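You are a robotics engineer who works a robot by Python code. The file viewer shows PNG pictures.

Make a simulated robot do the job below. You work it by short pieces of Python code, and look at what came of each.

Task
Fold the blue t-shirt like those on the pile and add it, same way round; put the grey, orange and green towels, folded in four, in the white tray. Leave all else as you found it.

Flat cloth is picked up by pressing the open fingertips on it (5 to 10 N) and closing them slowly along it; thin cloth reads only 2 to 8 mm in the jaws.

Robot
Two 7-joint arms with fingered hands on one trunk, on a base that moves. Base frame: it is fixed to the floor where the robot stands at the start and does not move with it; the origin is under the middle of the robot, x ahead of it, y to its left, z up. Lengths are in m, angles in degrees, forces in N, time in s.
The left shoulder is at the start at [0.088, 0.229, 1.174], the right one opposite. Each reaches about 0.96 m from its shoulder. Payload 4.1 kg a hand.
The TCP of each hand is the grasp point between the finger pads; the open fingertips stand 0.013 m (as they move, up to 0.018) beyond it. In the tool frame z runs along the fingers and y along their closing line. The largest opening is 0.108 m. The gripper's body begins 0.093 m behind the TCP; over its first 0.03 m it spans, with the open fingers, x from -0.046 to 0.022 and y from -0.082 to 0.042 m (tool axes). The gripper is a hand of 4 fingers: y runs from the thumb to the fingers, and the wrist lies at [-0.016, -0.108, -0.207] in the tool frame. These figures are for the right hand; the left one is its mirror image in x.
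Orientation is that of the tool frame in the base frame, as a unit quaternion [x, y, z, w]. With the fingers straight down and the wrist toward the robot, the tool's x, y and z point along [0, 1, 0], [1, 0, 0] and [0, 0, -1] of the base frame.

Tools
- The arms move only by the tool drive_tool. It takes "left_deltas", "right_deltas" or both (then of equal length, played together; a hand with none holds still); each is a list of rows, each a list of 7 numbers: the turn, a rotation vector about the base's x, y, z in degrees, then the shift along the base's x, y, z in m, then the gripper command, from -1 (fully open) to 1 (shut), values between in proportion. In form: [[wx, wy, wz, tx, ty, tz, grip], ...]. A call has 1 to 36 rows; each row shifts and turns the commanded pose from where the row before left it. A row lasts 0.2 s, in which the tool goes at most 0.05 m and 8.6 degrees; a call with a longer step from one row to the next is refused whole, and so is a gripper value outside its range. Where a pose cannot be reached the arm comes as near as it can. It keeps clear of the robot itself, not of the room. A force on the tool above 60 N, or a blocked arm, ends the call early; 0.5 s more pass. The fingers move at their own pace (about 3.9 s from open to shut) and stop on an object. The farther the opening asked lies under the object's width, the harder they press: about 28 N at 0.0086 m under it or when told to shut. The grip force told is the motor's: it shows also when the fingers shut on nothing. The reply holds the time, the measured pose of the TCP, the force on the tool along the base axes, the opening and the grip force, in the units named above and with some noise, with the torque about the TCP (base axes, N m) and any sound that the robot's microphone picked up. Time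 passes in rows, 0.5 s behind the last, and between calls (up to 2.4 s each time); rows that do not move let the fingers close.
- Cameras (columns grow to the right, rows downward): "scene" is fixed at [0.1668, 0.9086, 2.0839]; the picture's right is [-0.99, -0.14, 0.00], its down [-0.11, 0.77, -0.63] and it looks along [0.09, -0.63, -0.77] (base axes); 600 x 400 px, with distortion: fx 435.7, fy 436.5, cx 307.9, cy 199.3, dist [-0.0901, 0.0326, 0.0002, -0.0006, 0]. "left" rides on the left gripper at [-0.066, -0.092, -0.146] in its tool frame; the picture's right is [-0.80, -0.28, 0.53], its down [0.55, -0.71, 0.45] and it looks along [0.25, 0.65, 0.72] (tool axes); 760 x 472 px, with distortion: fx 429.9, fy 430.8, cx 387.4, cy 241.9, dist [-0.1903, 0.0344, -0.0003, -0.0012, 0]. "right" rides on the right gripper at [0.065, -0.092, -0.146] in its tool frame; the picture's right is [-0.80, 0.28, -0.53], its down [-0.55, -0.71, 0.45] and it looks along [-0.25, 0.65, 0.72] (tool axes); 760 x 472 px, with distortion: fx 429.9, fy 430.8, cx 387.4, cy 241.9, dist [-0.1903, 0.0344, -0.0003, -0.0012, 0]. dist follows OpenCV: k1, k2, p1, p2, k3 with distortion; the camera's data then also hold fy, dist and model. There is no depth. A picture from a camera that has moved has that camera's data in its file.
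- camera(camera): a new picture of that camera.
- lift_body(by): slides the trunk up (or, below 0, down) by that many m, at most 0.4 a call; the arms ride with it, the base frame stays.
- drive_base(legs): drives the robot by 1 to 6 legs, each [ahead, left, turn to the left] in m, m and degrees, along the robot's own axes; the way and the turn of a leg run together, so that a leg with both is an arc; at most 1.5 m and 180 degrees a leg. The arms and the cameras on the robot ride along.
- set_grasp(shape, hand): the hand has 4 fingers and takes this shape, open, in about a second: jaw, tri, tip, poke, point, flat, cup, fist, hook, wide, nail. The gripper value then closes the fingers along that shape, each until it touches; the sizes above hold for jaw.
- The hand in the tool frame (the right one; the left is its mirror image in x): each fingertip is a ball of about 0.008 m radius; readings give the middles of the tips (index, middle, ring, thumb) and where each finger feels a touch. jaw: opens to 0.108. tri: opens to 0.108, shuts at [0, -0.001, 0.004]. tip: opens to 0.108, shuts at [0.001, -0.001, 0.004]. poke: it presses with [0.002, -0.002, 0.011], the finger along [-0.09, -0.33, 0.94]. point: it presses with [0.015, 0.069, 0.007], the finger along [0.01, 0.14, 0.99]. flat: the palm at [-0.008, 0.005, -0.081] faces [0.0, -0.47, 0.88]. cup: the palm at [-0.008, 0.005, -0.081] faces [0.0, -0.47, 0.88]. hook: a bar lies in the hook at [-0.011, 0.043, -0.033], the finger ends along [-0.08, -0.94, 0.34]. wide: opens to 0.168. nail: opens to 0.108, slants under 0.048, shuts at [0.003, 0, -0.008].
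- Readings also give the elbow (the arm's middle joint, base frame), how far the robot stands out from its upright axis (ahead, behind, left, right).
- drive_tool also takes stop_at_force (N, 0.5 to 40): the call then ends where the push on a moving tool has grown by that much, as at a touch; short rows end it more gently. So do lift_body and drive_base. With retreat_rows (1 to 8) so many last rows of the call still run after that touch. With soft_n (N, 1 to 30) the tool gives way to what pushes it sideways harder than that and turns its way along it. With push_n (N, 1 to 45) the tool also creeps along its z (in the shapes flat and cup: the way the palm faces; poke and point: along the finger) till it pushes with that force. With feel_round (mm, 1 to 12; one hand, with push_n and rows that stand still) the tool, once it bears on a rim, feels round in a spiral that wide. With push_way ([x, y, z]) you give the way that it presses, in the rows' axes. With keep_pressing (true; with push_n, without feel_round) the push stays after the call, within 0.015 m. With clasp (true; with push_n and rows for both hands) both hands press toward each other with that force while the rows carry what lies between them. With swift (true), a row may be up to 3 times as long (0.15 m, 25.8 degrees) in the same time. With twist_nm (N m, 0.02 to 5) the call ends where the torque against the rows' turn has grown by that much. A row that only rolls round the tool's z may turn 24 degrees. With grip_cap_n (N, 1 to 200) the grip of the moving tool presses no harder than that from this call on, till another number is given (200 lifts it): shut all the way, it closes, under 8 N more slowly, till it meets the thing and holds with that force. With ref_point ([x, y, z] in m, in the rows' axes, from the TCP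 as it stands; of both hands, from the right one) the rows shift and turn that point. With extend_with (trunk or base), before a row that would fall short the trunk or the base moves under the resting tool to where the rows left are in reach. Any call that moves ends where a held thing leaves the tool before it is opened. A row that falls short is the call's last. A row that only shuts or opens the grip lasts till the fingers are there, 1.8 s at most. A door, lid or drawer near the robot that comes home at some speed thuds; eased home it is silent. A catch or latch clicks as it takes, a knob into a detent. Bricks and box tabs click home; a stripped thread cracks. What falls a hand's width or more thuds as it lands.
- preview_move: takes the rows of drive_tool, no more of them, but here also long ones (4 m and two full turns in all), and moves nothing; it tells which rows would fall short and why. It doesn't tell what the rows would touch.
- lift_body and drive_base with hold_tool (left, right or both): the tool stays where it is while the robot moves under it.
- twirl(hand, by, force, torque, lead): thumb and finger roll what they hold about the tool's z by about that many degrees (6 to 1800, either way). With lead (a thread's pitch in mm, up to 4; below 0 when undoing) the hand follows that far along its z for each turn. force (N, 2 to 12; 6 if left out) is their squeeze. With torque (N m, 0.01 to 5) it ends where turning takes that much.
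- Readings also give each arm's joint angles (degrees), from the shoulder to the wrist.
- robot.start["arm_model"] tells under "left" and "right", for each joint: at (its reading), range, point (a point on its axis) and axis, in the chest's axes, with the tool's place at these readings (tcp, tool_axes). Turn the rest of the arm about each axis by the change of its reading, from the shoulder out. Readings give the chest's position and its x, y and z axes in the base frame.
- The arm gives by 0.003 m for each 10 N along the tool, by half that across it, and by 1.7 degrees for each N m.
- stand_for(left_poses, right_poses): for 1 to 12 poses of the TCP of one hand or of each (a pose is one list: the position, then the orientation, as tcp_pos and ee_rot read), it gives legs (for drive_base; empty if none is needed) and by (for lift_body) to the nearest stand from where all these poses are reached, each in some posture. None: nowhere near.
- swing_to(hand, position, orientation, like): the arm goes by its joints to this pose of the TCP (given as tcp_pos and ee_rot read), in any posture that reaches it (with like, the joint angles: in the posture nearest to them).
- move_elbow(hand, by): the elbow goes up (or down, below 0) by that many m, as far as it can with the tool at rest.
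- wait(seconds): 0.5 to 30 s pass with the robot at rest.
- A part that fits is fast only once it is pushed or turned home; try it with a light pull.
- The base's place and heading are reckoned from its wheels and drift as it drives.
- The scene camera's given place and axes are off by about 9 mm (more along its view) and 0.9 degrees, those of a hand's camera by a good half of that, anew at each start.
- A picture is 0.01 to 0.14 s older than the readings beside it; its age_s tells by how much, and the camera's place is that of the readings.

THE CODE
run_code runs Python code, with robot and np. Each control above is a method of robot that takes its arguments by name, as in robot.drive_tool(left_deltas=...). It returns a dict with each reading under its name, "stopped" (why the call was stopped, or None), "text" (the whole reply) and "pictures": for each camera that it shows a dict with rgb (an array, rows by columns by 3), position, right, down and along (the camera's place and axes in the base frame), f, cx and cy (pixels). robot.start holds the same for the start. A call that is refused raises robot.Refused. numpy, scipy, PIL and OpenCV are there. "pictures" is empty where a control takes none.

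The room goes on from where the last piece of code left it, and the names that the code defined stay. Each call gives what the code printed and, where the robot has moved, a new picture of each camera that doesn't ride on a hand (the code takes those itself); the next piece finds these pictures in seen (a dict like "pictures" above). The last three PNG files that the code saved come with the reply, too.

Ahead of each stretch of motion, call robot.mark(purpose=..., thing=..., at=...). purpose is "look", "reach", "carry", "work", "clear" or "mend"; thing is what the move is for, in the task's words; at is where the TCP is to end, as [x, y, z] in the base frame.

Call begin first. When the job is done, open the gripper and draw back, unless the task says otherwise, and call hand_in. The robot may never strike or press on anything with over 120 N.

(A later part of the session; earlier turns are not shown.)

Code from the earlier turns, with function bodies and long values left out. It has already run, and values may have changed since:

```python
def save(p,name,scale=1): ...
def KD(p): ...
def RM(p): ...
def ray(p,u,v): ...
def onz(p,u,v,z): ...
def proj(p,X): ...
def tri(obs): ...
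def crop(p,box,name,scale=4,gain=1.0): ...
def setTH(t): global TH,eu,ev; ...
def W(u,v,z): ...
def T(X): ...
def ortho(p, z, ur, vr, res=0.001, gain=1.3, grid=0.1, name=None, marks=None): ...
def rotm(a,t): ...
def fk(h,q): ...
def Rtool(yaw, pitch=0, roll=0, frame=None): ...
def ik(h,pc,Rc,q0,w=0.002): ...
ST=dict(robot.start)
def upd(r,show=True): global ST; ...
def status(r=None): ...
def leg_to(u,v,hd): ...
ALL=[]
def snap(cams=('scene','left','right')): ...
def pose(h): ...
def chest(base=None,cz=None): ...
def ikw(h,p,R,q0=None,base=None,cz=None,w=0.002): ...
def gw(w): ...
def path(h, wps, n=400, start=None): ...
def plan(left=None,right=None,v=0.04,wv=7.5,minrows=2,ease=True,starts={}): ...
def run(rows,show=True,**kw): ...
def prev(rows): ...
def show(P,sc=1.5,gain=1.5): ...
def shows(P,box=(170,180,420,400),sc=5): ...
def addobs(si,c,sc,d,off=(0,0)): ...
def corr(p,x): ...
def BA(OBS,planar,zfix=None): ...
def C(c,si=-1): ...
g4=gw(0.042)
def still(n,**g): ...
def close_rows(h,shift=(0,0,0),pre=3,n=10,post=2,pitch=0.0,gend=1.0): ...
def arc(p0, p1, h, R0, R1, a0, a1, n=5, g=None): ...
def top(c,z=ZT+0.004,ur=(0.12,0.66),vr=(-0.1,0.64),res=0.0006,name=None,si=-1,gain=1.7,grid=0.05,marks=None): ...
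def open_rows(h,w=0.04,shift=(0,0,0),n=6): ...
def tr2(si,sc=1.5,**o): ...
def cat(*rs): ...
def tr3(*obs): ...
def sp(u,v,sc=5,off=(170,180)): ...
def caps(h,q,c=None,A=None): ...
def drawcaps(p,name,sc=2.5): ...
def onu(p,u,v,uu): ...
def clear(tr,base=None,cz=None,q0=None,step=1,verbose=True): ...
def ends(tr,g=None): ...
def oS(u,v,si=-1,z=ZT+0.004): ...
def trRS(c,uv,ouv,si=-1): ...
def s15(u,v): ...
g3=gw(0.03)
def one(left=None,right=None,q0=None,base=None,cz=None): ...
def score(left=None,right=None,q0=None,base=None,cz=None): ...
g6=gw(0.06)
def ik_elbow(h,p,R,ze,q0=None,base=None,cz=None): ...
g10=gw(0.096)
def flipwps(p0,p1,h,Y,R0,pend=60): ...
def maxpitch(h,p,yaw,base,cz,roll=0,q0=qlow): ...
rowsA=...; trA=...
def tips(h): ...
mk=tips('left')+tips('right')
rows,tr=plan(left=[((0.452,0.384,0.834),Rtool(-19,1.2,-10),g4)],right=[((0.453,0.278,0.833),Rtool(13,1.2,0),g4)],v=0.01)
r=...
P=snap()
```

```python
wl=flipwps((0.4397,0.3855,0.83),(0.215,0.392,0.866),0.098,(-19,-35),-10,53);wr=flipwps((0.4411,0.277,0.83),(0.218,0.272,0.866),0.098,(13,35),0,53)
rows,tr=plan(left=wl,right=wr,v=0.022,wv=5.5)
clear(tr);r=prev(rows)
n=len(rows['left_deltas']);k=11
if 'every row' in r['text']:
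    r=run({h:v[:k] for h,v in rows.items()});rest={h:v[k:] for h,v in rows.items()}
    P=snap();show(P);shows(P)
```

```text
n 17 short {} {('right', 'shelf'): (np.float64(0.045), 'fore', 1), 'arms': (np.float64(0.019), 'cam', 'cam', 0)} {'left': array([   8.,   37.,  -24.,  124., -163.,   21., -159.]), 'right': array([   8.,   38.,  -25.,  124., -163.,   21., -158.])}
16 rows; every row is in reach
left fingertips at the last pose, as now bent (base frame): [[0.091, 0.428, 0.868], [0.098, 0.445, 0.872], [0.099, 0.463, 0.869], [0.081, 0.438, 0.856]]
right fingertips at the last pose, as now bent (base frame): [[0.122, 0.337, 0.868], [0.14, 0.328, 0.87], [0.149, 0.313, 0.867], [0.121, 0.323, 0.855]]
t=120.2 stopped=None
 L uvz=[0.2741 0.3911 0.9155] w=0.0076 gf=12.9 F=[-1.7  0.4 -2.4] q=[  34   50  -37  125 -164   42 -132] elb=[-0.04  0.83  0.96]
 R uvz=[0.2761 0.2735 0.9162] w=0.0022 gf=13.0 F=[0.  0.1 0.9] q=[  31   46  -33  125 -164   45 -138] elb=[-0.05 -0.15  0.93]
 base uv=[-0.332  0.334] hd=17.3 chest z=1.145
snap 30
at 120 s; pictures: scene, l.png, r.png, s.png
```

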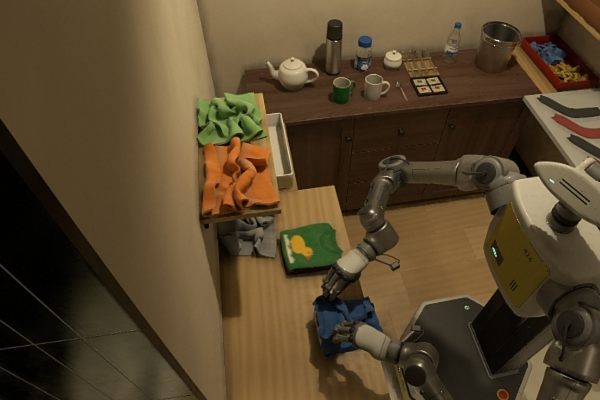

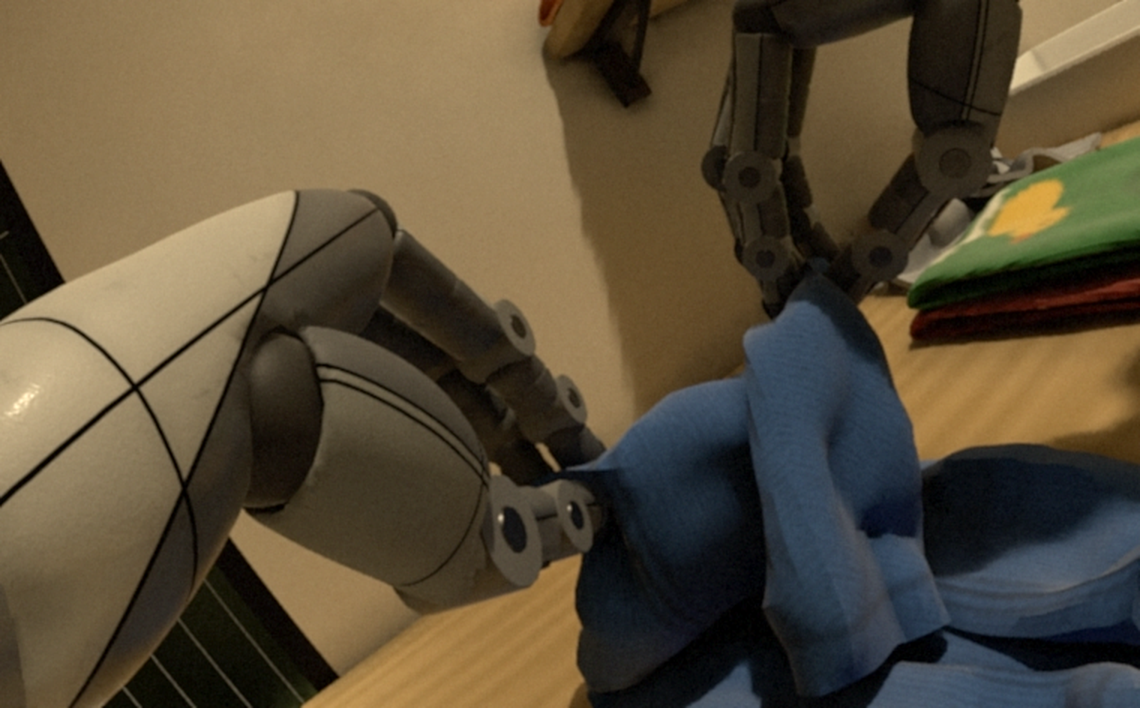

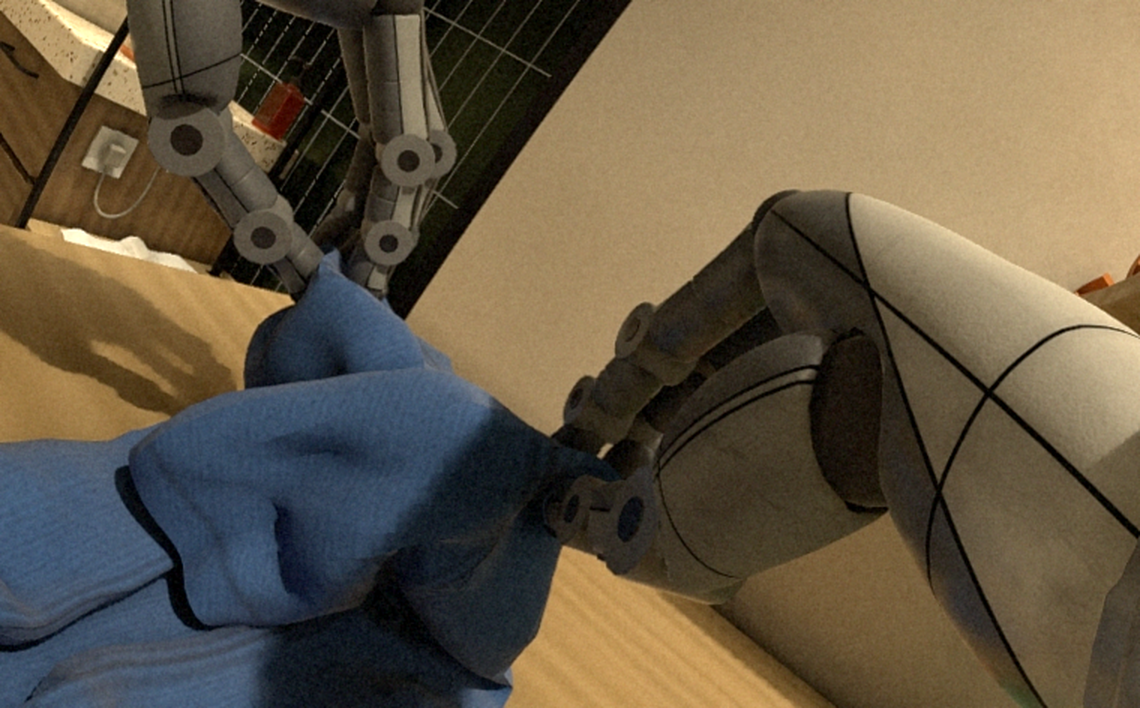

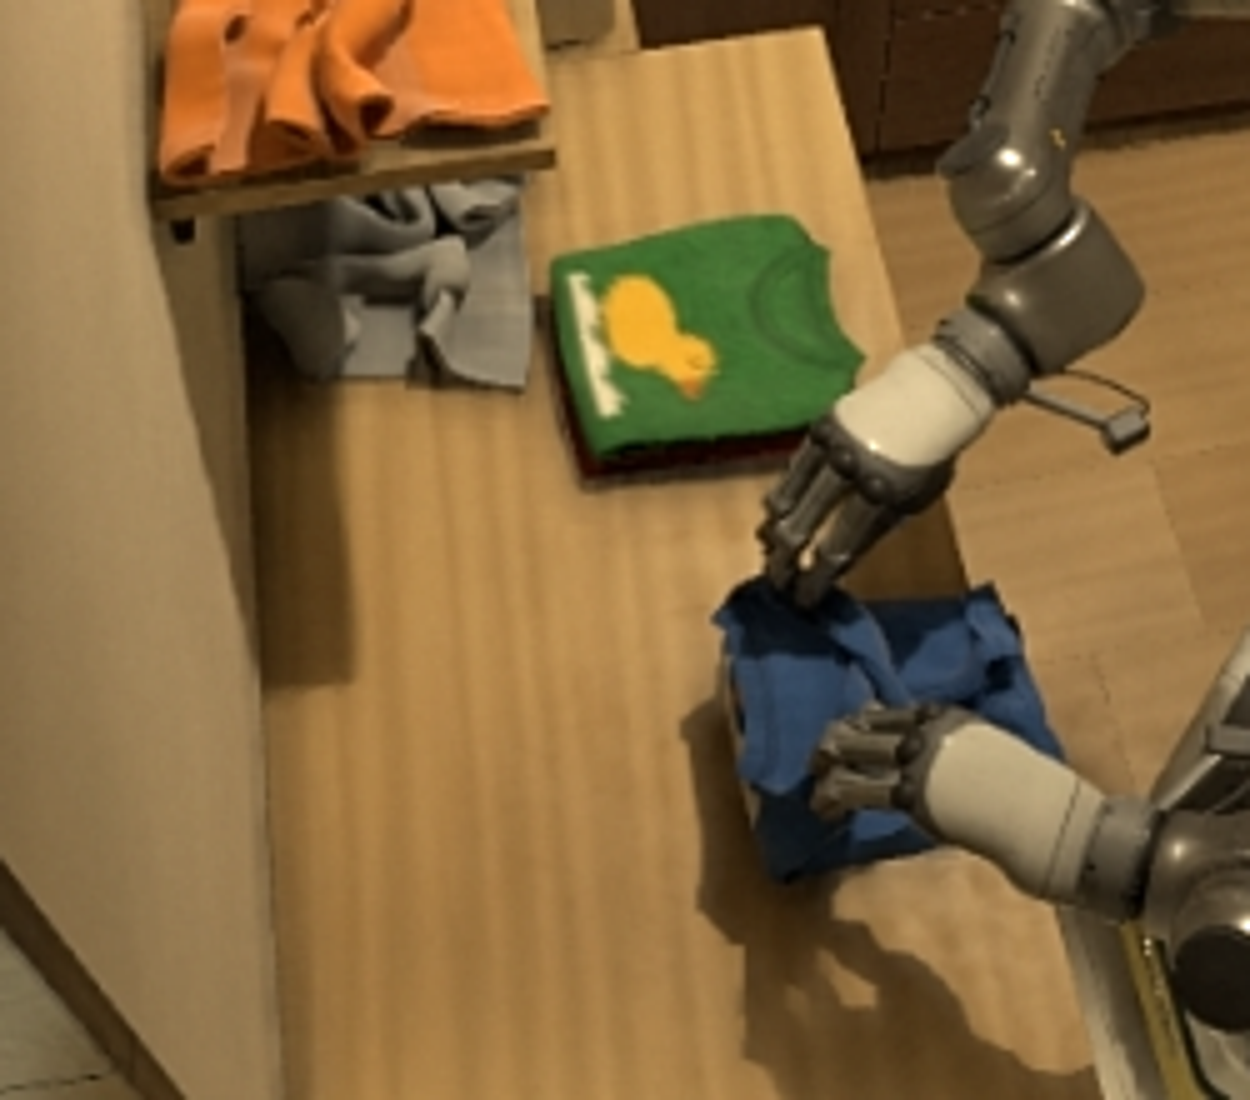

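```python
r=run(rest)
P=snap();show(P);top('scene',z=0.85,ur=(0.08,0.45),vr=(0.1,0.55),res=0.0004);
```

```text
t=122.5 stopped=None
 L uvz=[0.2129 0.3929 0.8615] w=0.0077 gf=12.6 F=[-2.3 -1.3 -2. ] q=[   7   37  -24  125 -164   23 -158] elb=[-0.18  0.79  0.84]
 R uvz=[0.2171 0.2721 0.8619] w=0.0022 gf=12.8 F=[-1.5  0.5  1.9] q=[   8   38  -25  124 -163   21 -158] elb=[-0.18 -0.13  0.84]
 base uv=[-0.332  0.334] hd=17.3 chest z=1.145
snap 31
at 123 s; pictures: scene, l.png, r.png, top_scene.png
```

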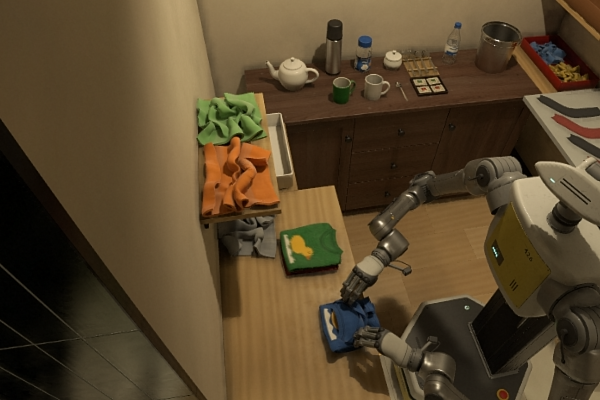

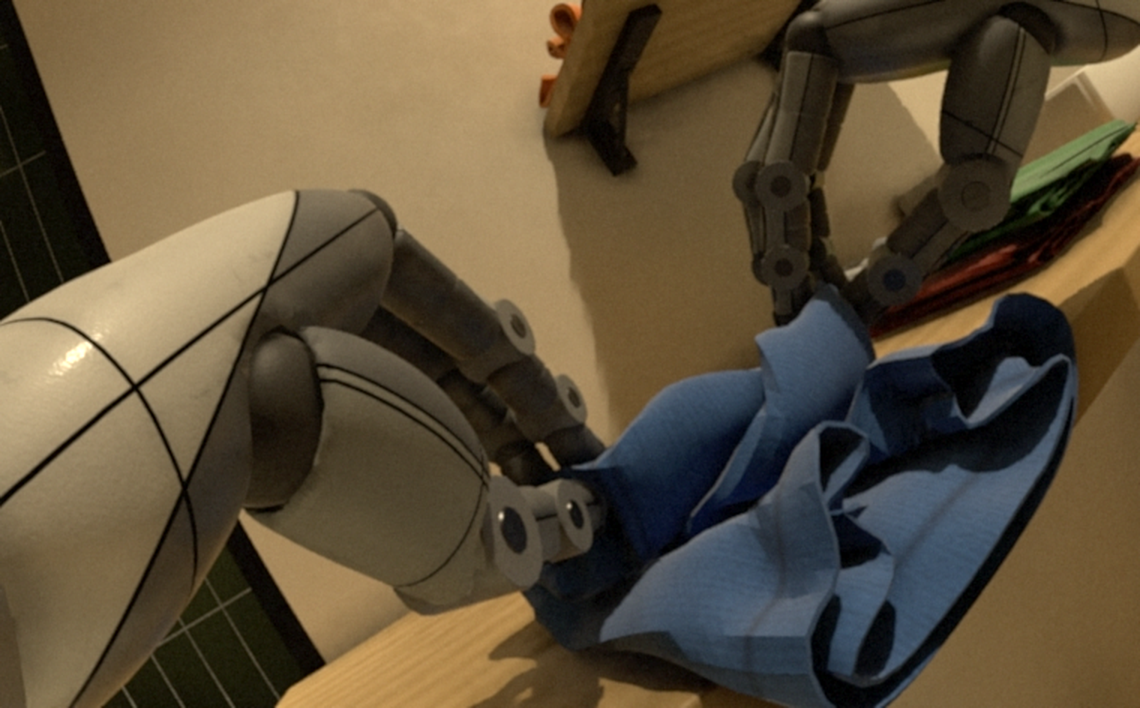

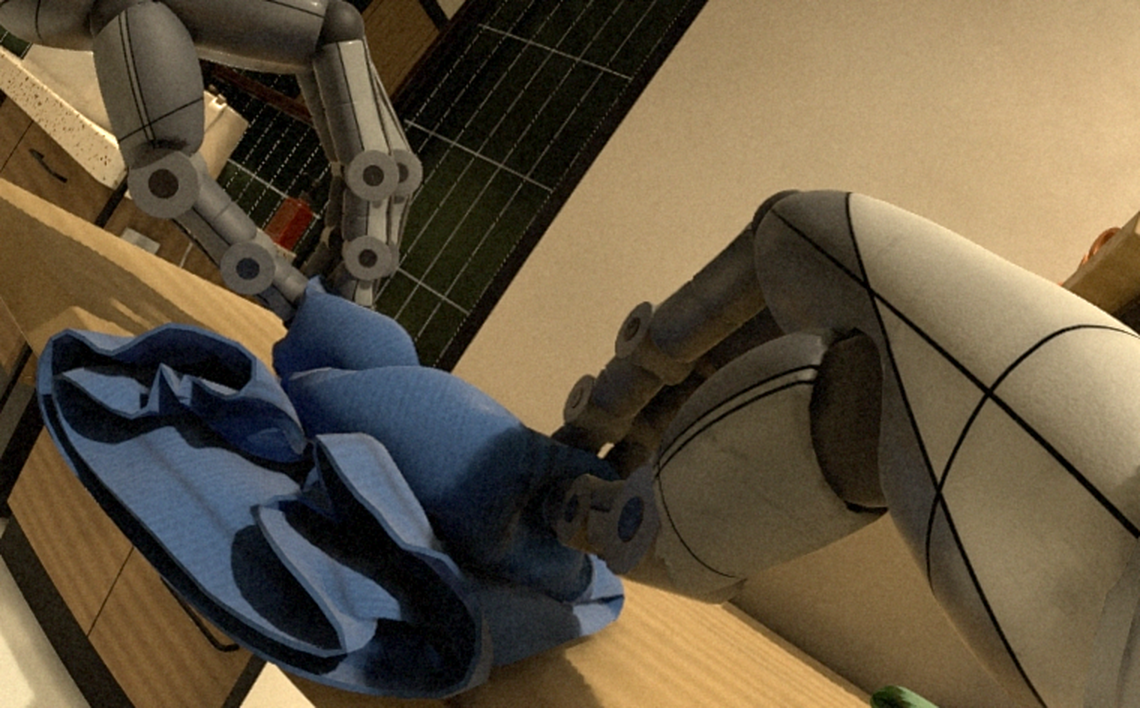

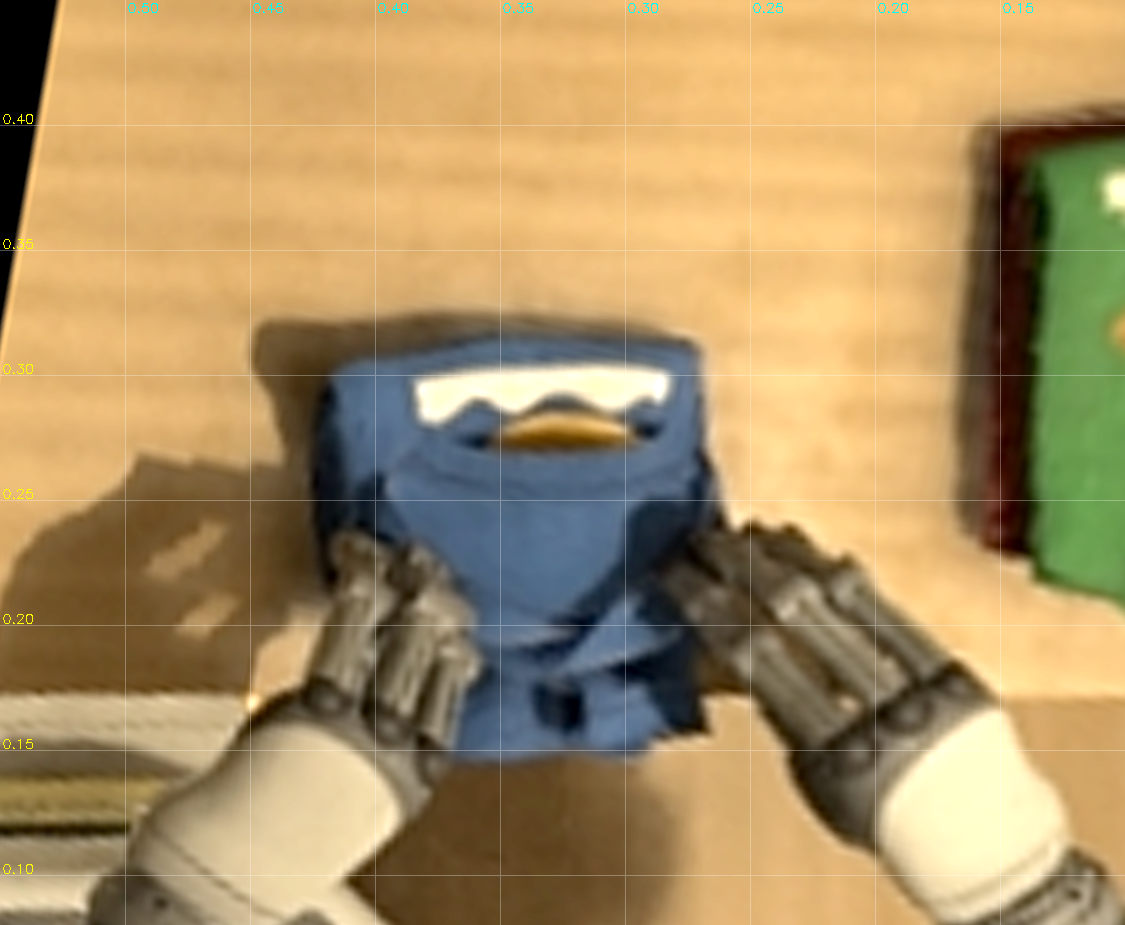

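```python
robot.mark(purpose='mend',thing='blue t-shirt',at=W(0.27,0.385,0.925).tolist())
r=run(dict(left_deltas=open_rows('left',0.028,(-0.004,0.003,0.004),4),right_deltas=open_rows('right',0.026,(-0.004,-0.003,0.004),4)),show=False)
rows,tr=plan(left=[((0.198,0.408,0.885),Rtool(-35,48,0),g3),((0.22,0.405,0.925),Rtool(-30,28,0),g4),((0.262,0.392,0.93),Rtool(-24,6,0),g4)],
            right=[((0.202,0.257,0.885),Rtool(35,48,0),g3),((0.222,0.26,0.925),Rtool(30,28,0),g4),((0.265,0.272,0.93),Rtool(24,6,0),g4)],v=0.03,wv=7)
clear(tr);r=prev(rows)
if 'every row' in r['text']:
    r=run(rows)
    P=snap();show(P);top('scene',z=0.85,ur=(0.08,0.45),vr=(0.1,0.55),res=0.0004)
```

```text
n 10 short {} {'arms': (np.float64(0.045), 'cam', 'cam', 9)} {'left': array([  46.,   33.,  -25.,  114., -140.,   92., -151.]), 'right': array([  47.,   34.,  -27.,  113., -139.,   90., -150.])}
9 rows; every row is in reach
left fingertips at the last pose, as now bent (base frame): [[0.153, 0.441, 0.927], [0.155, 0.459, 0.928], [0.156, 0.477, 0.932], [0.11, 0.456, 0.924]]
right fingertips at the last pose, as now bent (base frame): [[0.181, 0.359, 0.928], [0.193, 0.346, 0.928], [0.204, 0.333, 0.931], [0.155, 0.324, 0.925]]
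t=128.0 stopped=None
 L uvz=[0.2617 0.3915 0.9295] w=0.0410 gf=0.1 F=[-1.3 -0.6 -0.4] q=[  49   37  -30  115 -138   89 -146] elb=[0.05 0.74 0.98]
 R uvz=[0.2651 0.2717 0.9295] w=0.0412 gf=0.1 F=[-1.5 -0.2 -0.6] q=[  48   36  -28  114 -138   90 -148] elb=[ 0.05 -0.07  0.97]
 base uv=[-0.332  0.334] hd=17.3 chest z=1.145
snap 32
at 128 s; pictures: scene, l.png, r.png, top_scene.png
```

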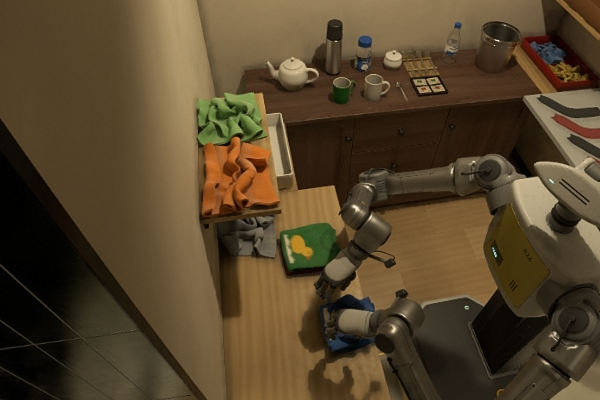

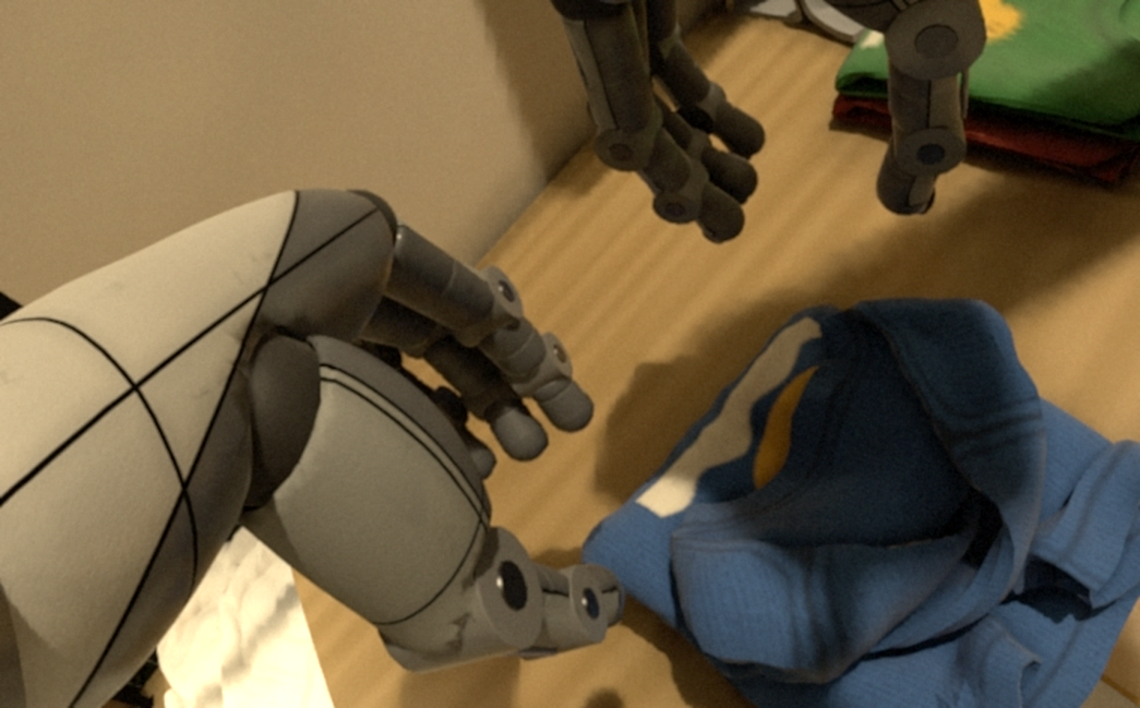

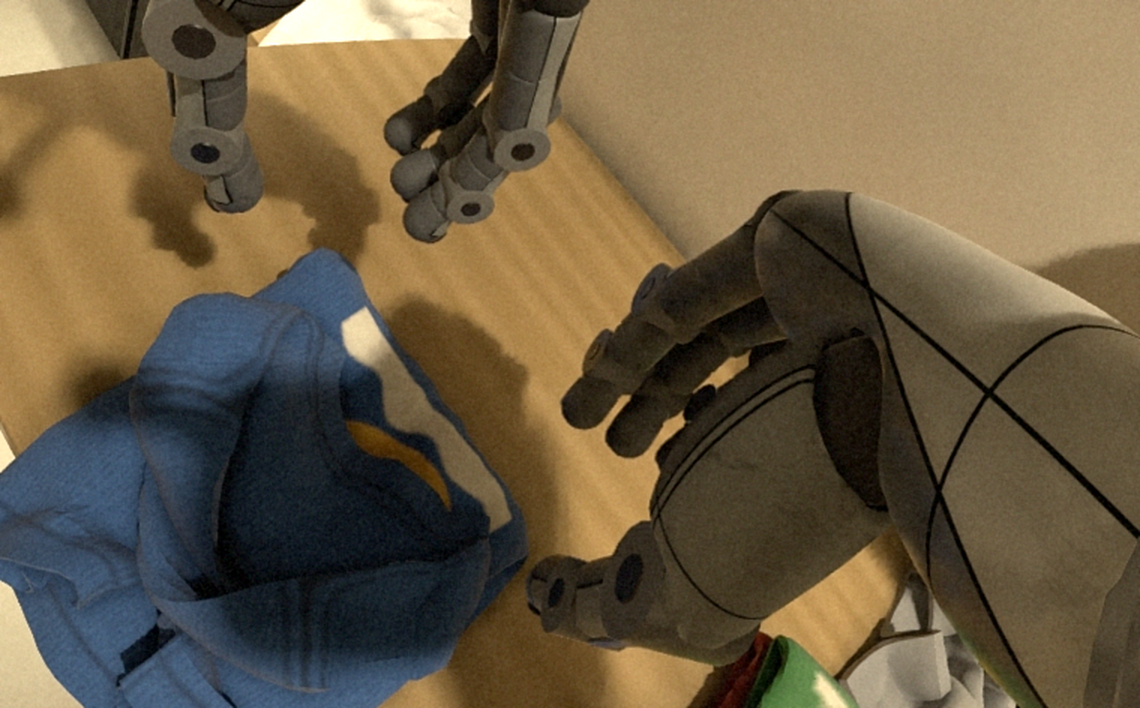

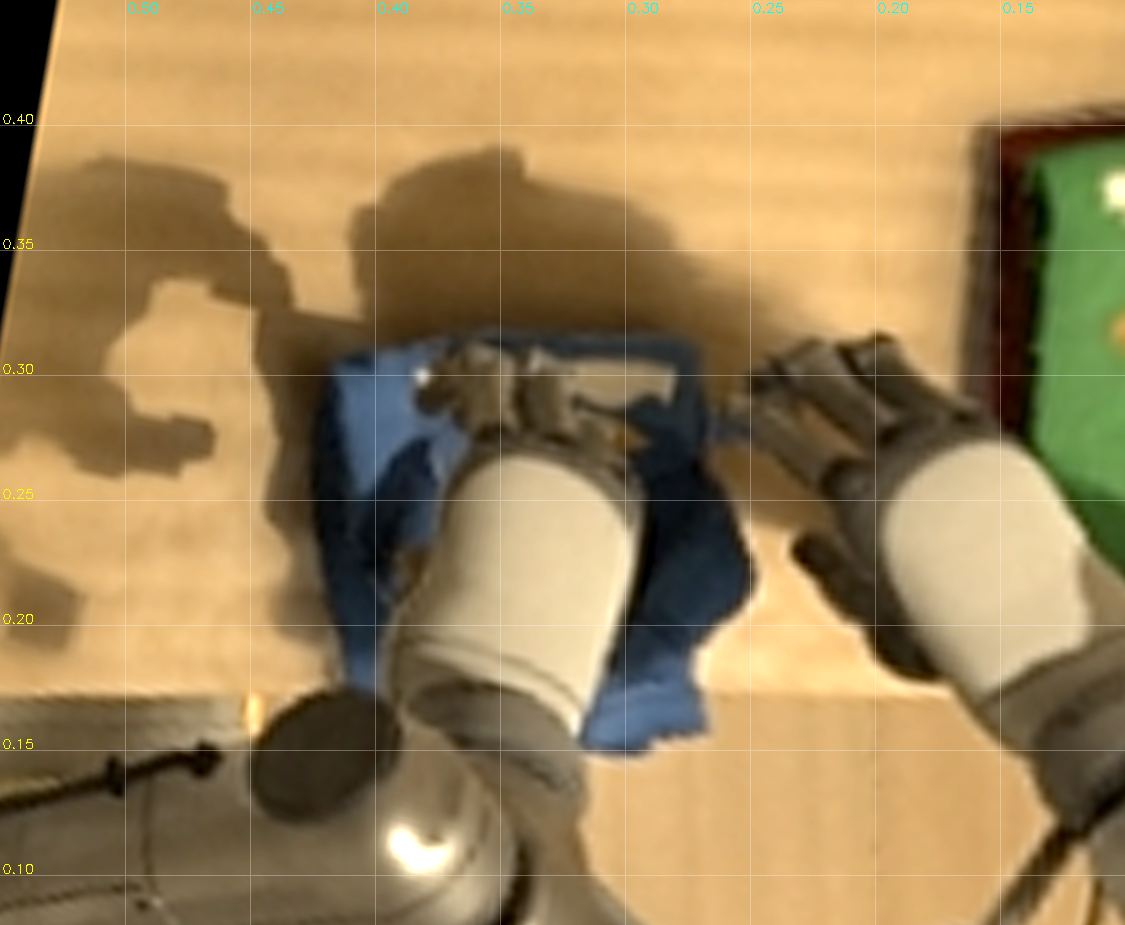

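```python
for n,a,b in(('l shoulder',(672,535),(298,310)),('r shoulder',(857,303),(490,535)),('print l',(637,500),(364,308)),('print r',(815,320),(509,522)),('print l2',(665,517),(342,324)),('duck l',(760,490),(347,422)),('duck r',(817,367),(450,510)),('V',(985,495),(222,590)),('fold l',(583,555),(325,248)),('fold r',(825,305),(527,540)),('r hinge',(1040,410),(325,690))):
    print(n,end=' ');tr2(-1,L=a,R=b)
top('left',z=0.852,ur=(0.12,0.36),vr=(0.22,0.45),res=0.0003,gain=2.4)
top('right',z=0.852,ur=(0.12,0.36),vr=(0.22,0.45),res=0.0003,gain=2.4);
```

```text
l shoulder [0.2618 0.3833 0.8725] [0.0023, 0.0023]
r shoulder [0.2628 0.2777 0.8756] [0.0005, 0.0005]
print l [0.3023 0.3838 0.8495] [0.0016, 0.0016]
print r [0.2992 0.2744 0.8384] [0.0, 0.0]
print l2 [0.2886 0.3815 0.8475] [0.0006, 0.0006]
duck l [0.2734 0.3484 0.8296] [0.0006, 0.0006]
duck r [0.2817 0.2938 0.8389] [0.0014, 0.0014]
V [0.1875 0.3148 0.8678] [0.0021, 0.0021]
fold l [0.3017 0.415  0.8539] [0.0016, 0.0016]
fold r [0.3044 0.263  0.8325] [0.0002, 0.0002]
r hinge [0.1963 0.273  0.8459] [0.0006, 0.0006]
at 128 s; pictures: top_left.png, top_right.png
```

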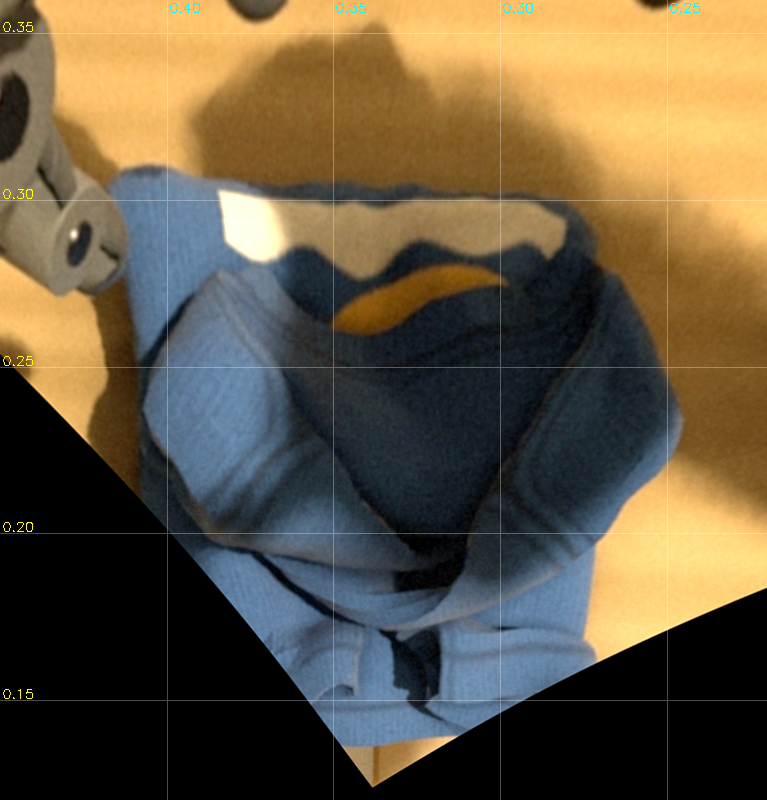

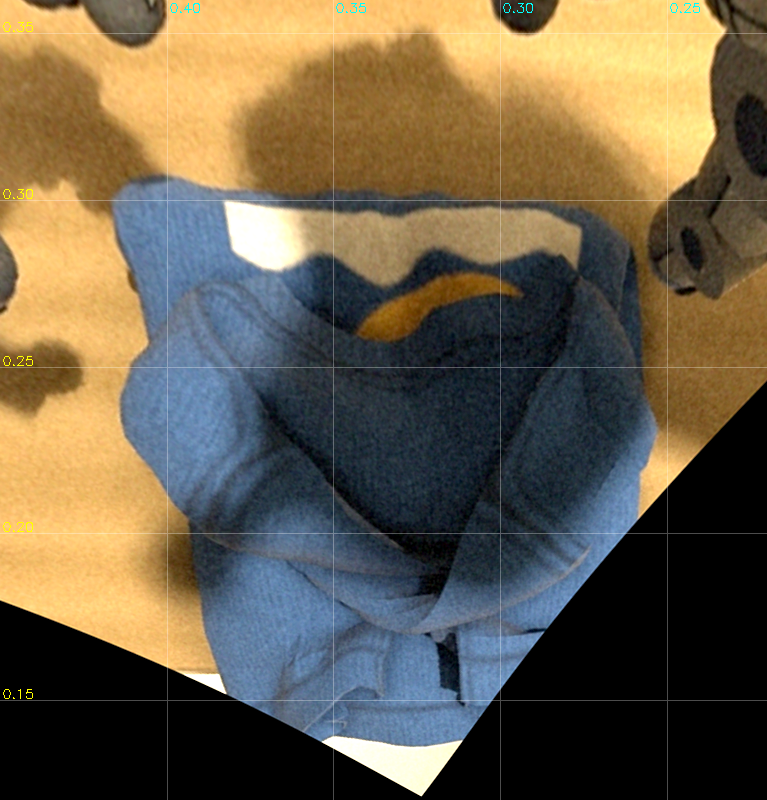

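```python
g45=gw(0.046)
rowsA,trA=plan(left=[((0.265,0.385,0.895),Rtool(-29,-8,-6),g45),((0.260,0.382,0.868),Rtool(-30,-10,-8),g45)],right=[((0.266,0.276,0.895),Rtool(29,-8,6),g45),((0.260,0.279,0.866),Rtool(30,-10,8),g45)],v=0.02,wv=6)
qs=clear(trA);prev(rowsA)
wl=[((0.24,0.383,0.89),Rtool(-31,5,-6)),((0.205,0.385,0.905),Rtool(-33,22,-3)),((0.17,0.387,0.892),Rtool(-35,38,0)),((0.148,0.388,0.866),Rtool(-35,50,0))]
wr=[((0.24,0.279,0.89),Rtool(31,5,6)),((0.205,0.278,0.905),Rtool(33,22,3)),((0.17,0.277,0.892),Rtool(35,38,0)),((0.15,0.276,0.866),Rtool(35,50,0))]
rowsB,trB=plan(left=wl,right=wr,v=0.02,wv=6,starts=ends(trA));clear(trB,q0=qs);
```

```text
n 7 short {} {'arms': (np.float64(0.033), 'fing', 'fing', 6)} {'left': array([  48.,   32.,  -31.,   97., -126.,   89., -157.]), 'right': array([  47.,   31.,  -29.,   98., -127.,   90., -158.])}
6 rows; every row is in reach
left fingertips at the last pose, as now bent (base frame): [[0.158, 0.427, 0.859], [0.162, 0.445, 0.858], [0.166, 0.463, 0.859], [0.105, 0.45, 0.87]]
right fingertips at the last pose, as now bent (base frame): [[0.175, 0.37, 0.859], [0.188, 0.358, 0.856], [0.202, 0.347, 0.857], [0.145, 0.322, 0.868]]
n 13 short {} {'arms': (np.float64(0.033), 'fing', 'fing', 0)} {'left': array([  -1.,   35.,  -23.,  134., -163.,   28., -163.]), 'right': array([  -0.,   36.,  -23.,  134., -163.,   28., -162.])}
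at 128 s; pictures: scene
```

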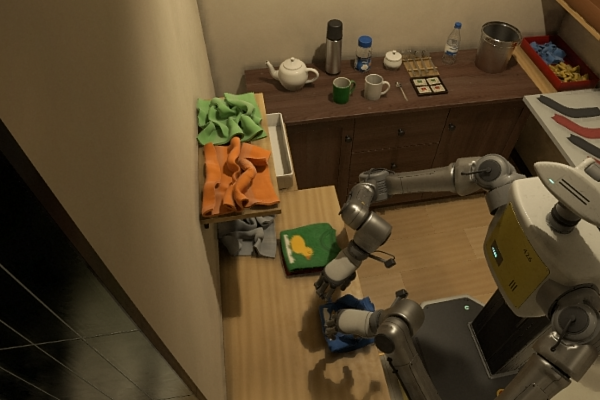

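```python
rowsA,trA=plan(left=[((0.272,0.386,0.895),Rtool(-29,-8,-6),g45),((0.264,0.383,0.868),Rtool(-30,-10,-8),g45)],right=[((0.274,0.276,0.895),Rtool(29,-8,6),g45),((0.265,0.278,0.866),Rtool(30,-10,8),g45)],v=0.02,wv=6)
robot.mark(purpose='mend',thing='blue t-shirt',at=W(0.148,0.388,0.866).tolist())
r=run(rowsA,show=False)
P=snap()
r=run(dict(left_deltas=close_rows('left',(-0.017,0.004,0.003),pre=0,n=9,post=2),right_deltas=close_rows('right',(-0.017,-0.003,0.004),pre=0,n=9,post=2)),grip_cap_n=13)
print(ST['left_fingertips'],ST['right_fingertips'])
P=snap();show(P)
```

```text
snap 33
t=132.4 stopped=None
 L uvz=[0.2474 0.3873 0.8705] w=0.0052 gf=13.1 F=[-0.8  0.7 -0.3] q=[  48   34  -32  101 -125   89 -155] elb=[0.05 0.73 0.96]
 R uvz=[0.2485 0.2746 0.8695] w=0.0000 gf=3.3 F=[ 1.   1.2 -0.1] q=[  47   33  -30  101 -126   90 -156] elb=[ 0.05 -0.06  0.95]
 base uv=[-0.332  0.334] hd=17.3 chest z=1.146
[[-0.0087, 0.0101, 0.0041], [0.0099, 0.0062, 0.0017], [0.0268, 0.0062, -0.0004], [-0.0018, -0.0033, 0.0012]] [[0.0094, 0.0021, 0.0036], [-0.0089, 0.0014, 0.0051], [-0.0264, -0.0005, 0.0015], [0.0012, -0.0085, 0.005]]
snap 34
at 132 s; pictures: scene, l.png, r.png
```

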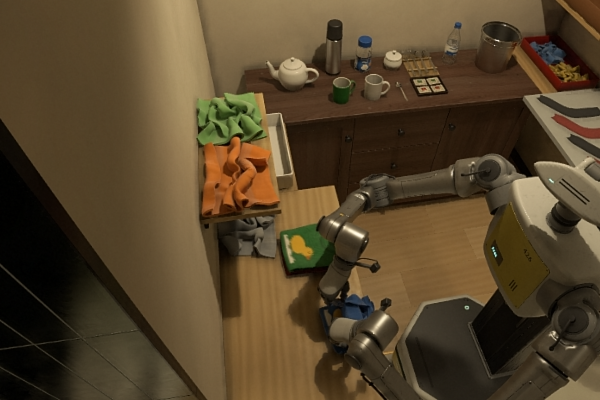

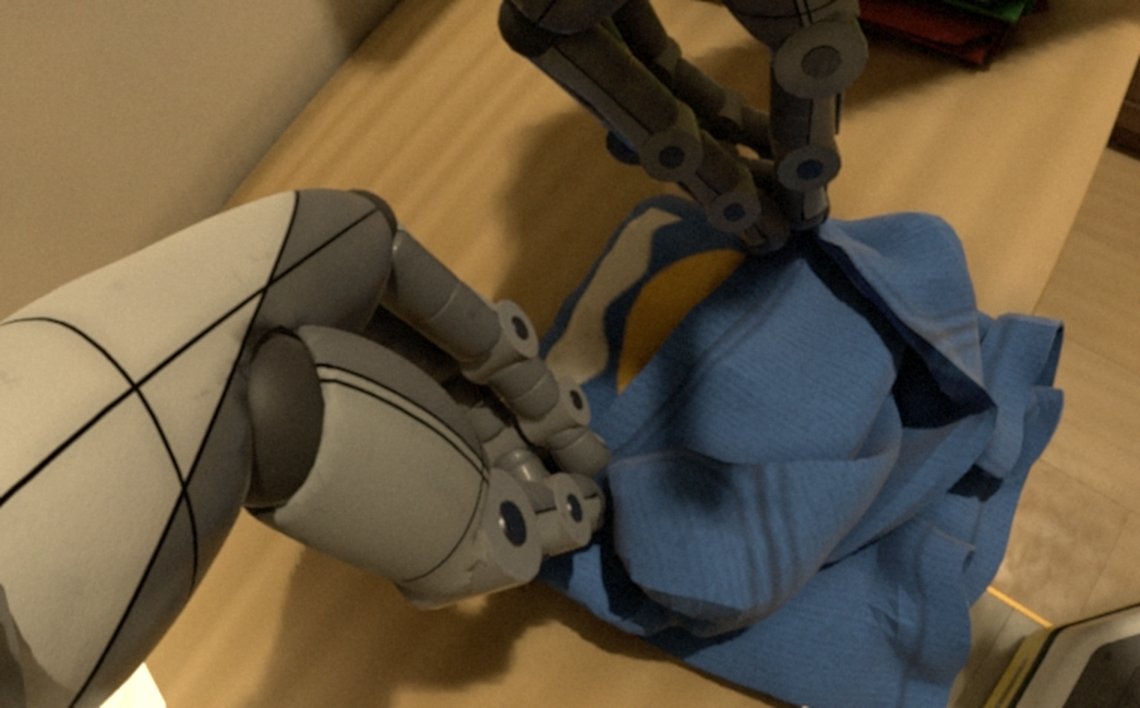

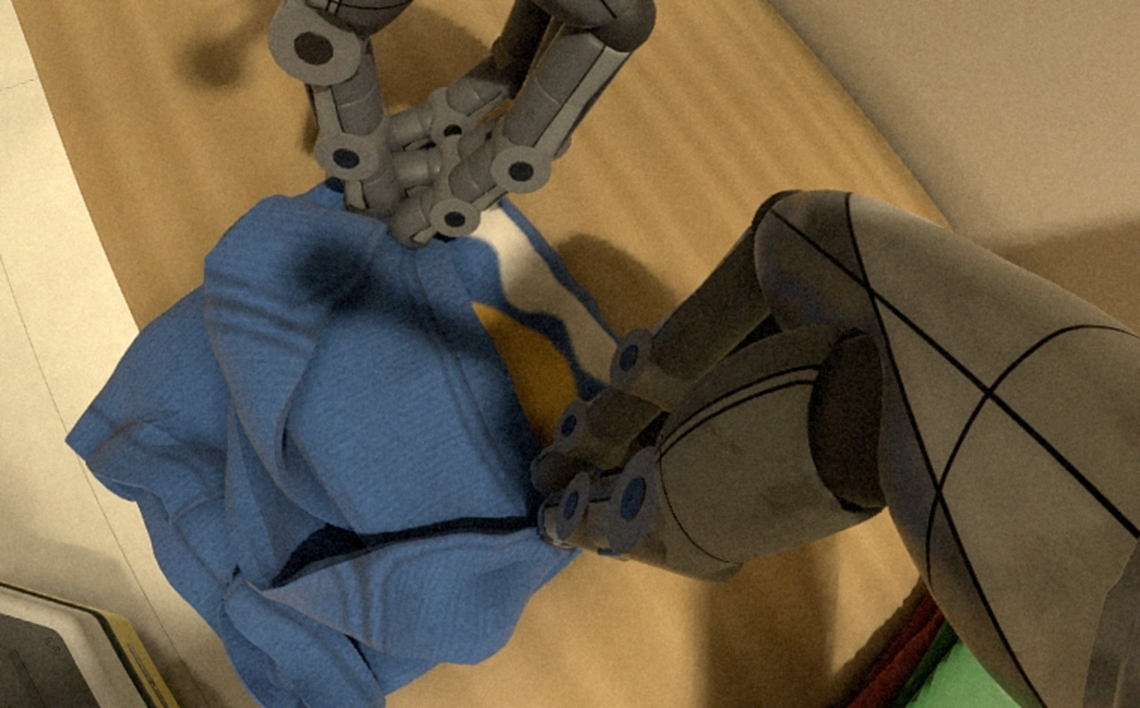

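```python
tr2(-1,L=(820,232),R=(538,528));tr2(-1,L=(995,405),R=(245,590));tr2(-1,L=(617,395),R=(473,303))
print(np.round(tips('right'),3))
crop(P['left'],(440,80,680,260),'c.png',5,2.2)
crop(ALL[33]['left'],(440,60,680,240),'c2.png',5,2.2)
```

```text
[0.2336 0.2736 0.8544] [0.0006, 0.0006]
[0.1599 0.3026 0.8592] [0.0031, 0.0031]
[0.2685 0.3511 0.8349] [0.0022, 0.0022]
[[0.245 0.284 0.867]
 [0.253 0.268 0.863]
 [0.26  0.251 0.865]
 [0.24  0.272 0.866]]
at 132 s; pictures: c.png, c2.png
```

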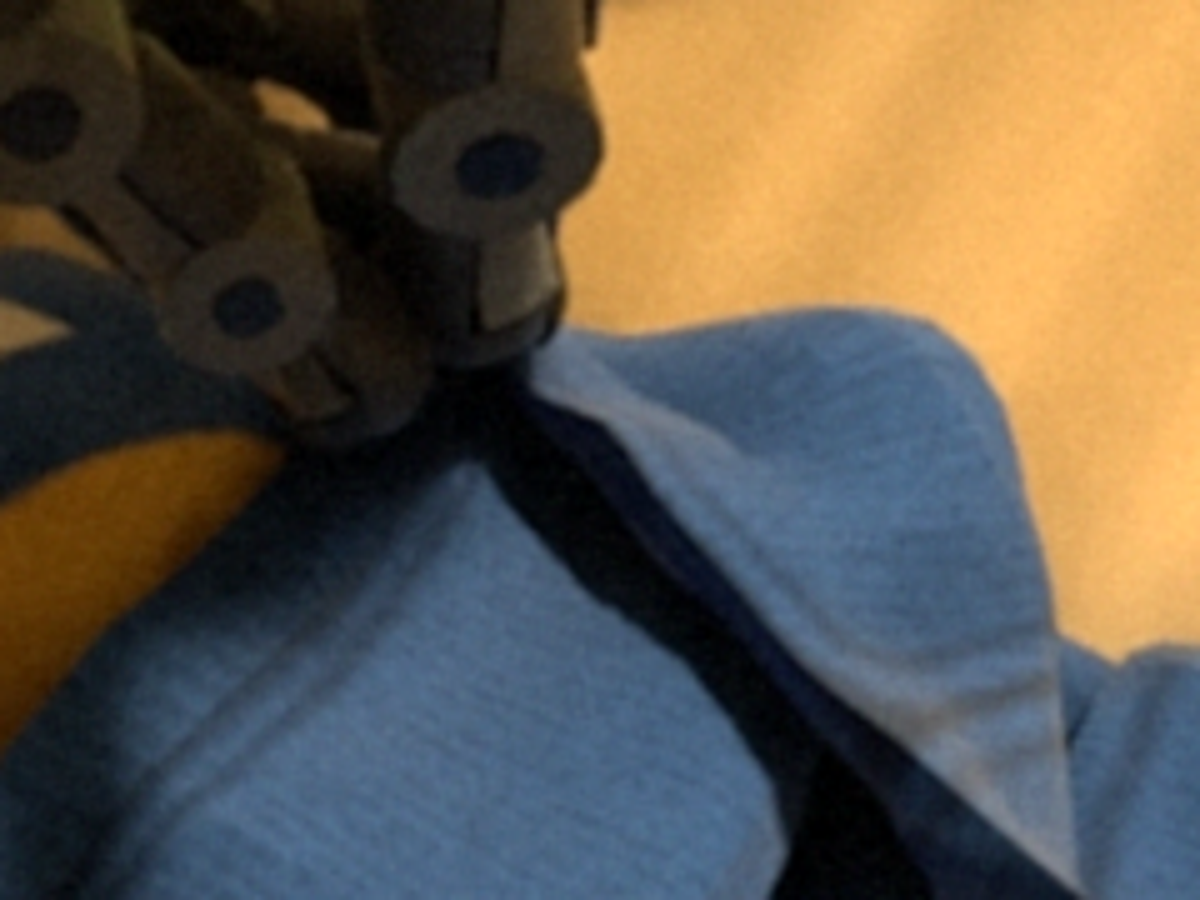

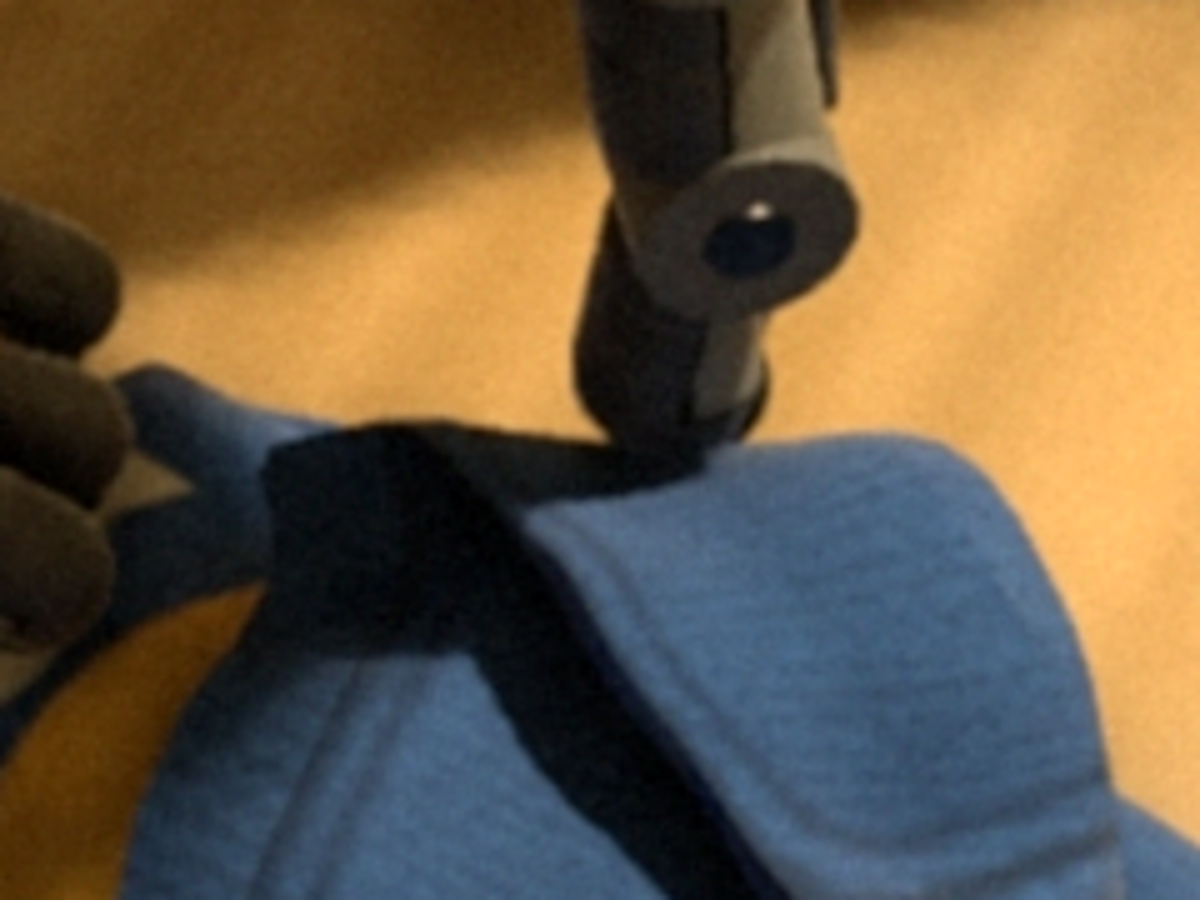

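```python
rows,tr=plan(left=[((0.24,0.386,0.888),Rtool(-31,0,-6)),((0.225,0.386,0.903),Rtool(-32,10,-5))],right=[((0.26,0.274,0.89),Rtool(30,-10,8),g45),((0.272,0.276,0.895),Rtool(30,-10,8),g45)],v=0.008,wv=3.5)
for row in rows['right_deltas']: row[6]=g45
r=run(rows)
P=snap();show(P)
```

```text
t=134.6 stopped=None
 L uvz=[0.2254 0.3853 0.903 ] w=0.0007 gf=12.7 F=[-0.3  0.1 -2.3] q=[  40   38  -28  120 -134   78 -152] elb=[0.01 0.77 0.94]
 R uvz=[0.2719 0.2764 0.8955] w=0.0448 gf=0.1 F=[-1.8 -0.1 -0.5] q=[  50   32  -28   96 -124   91 -158] elb=[ 0.06 -0.05  0.97]
 base uv=[-0.332  0.334] hd=17.3 chest z=1.146
snap 35
at 135 s; pictures: scene, l.png, r.png
```

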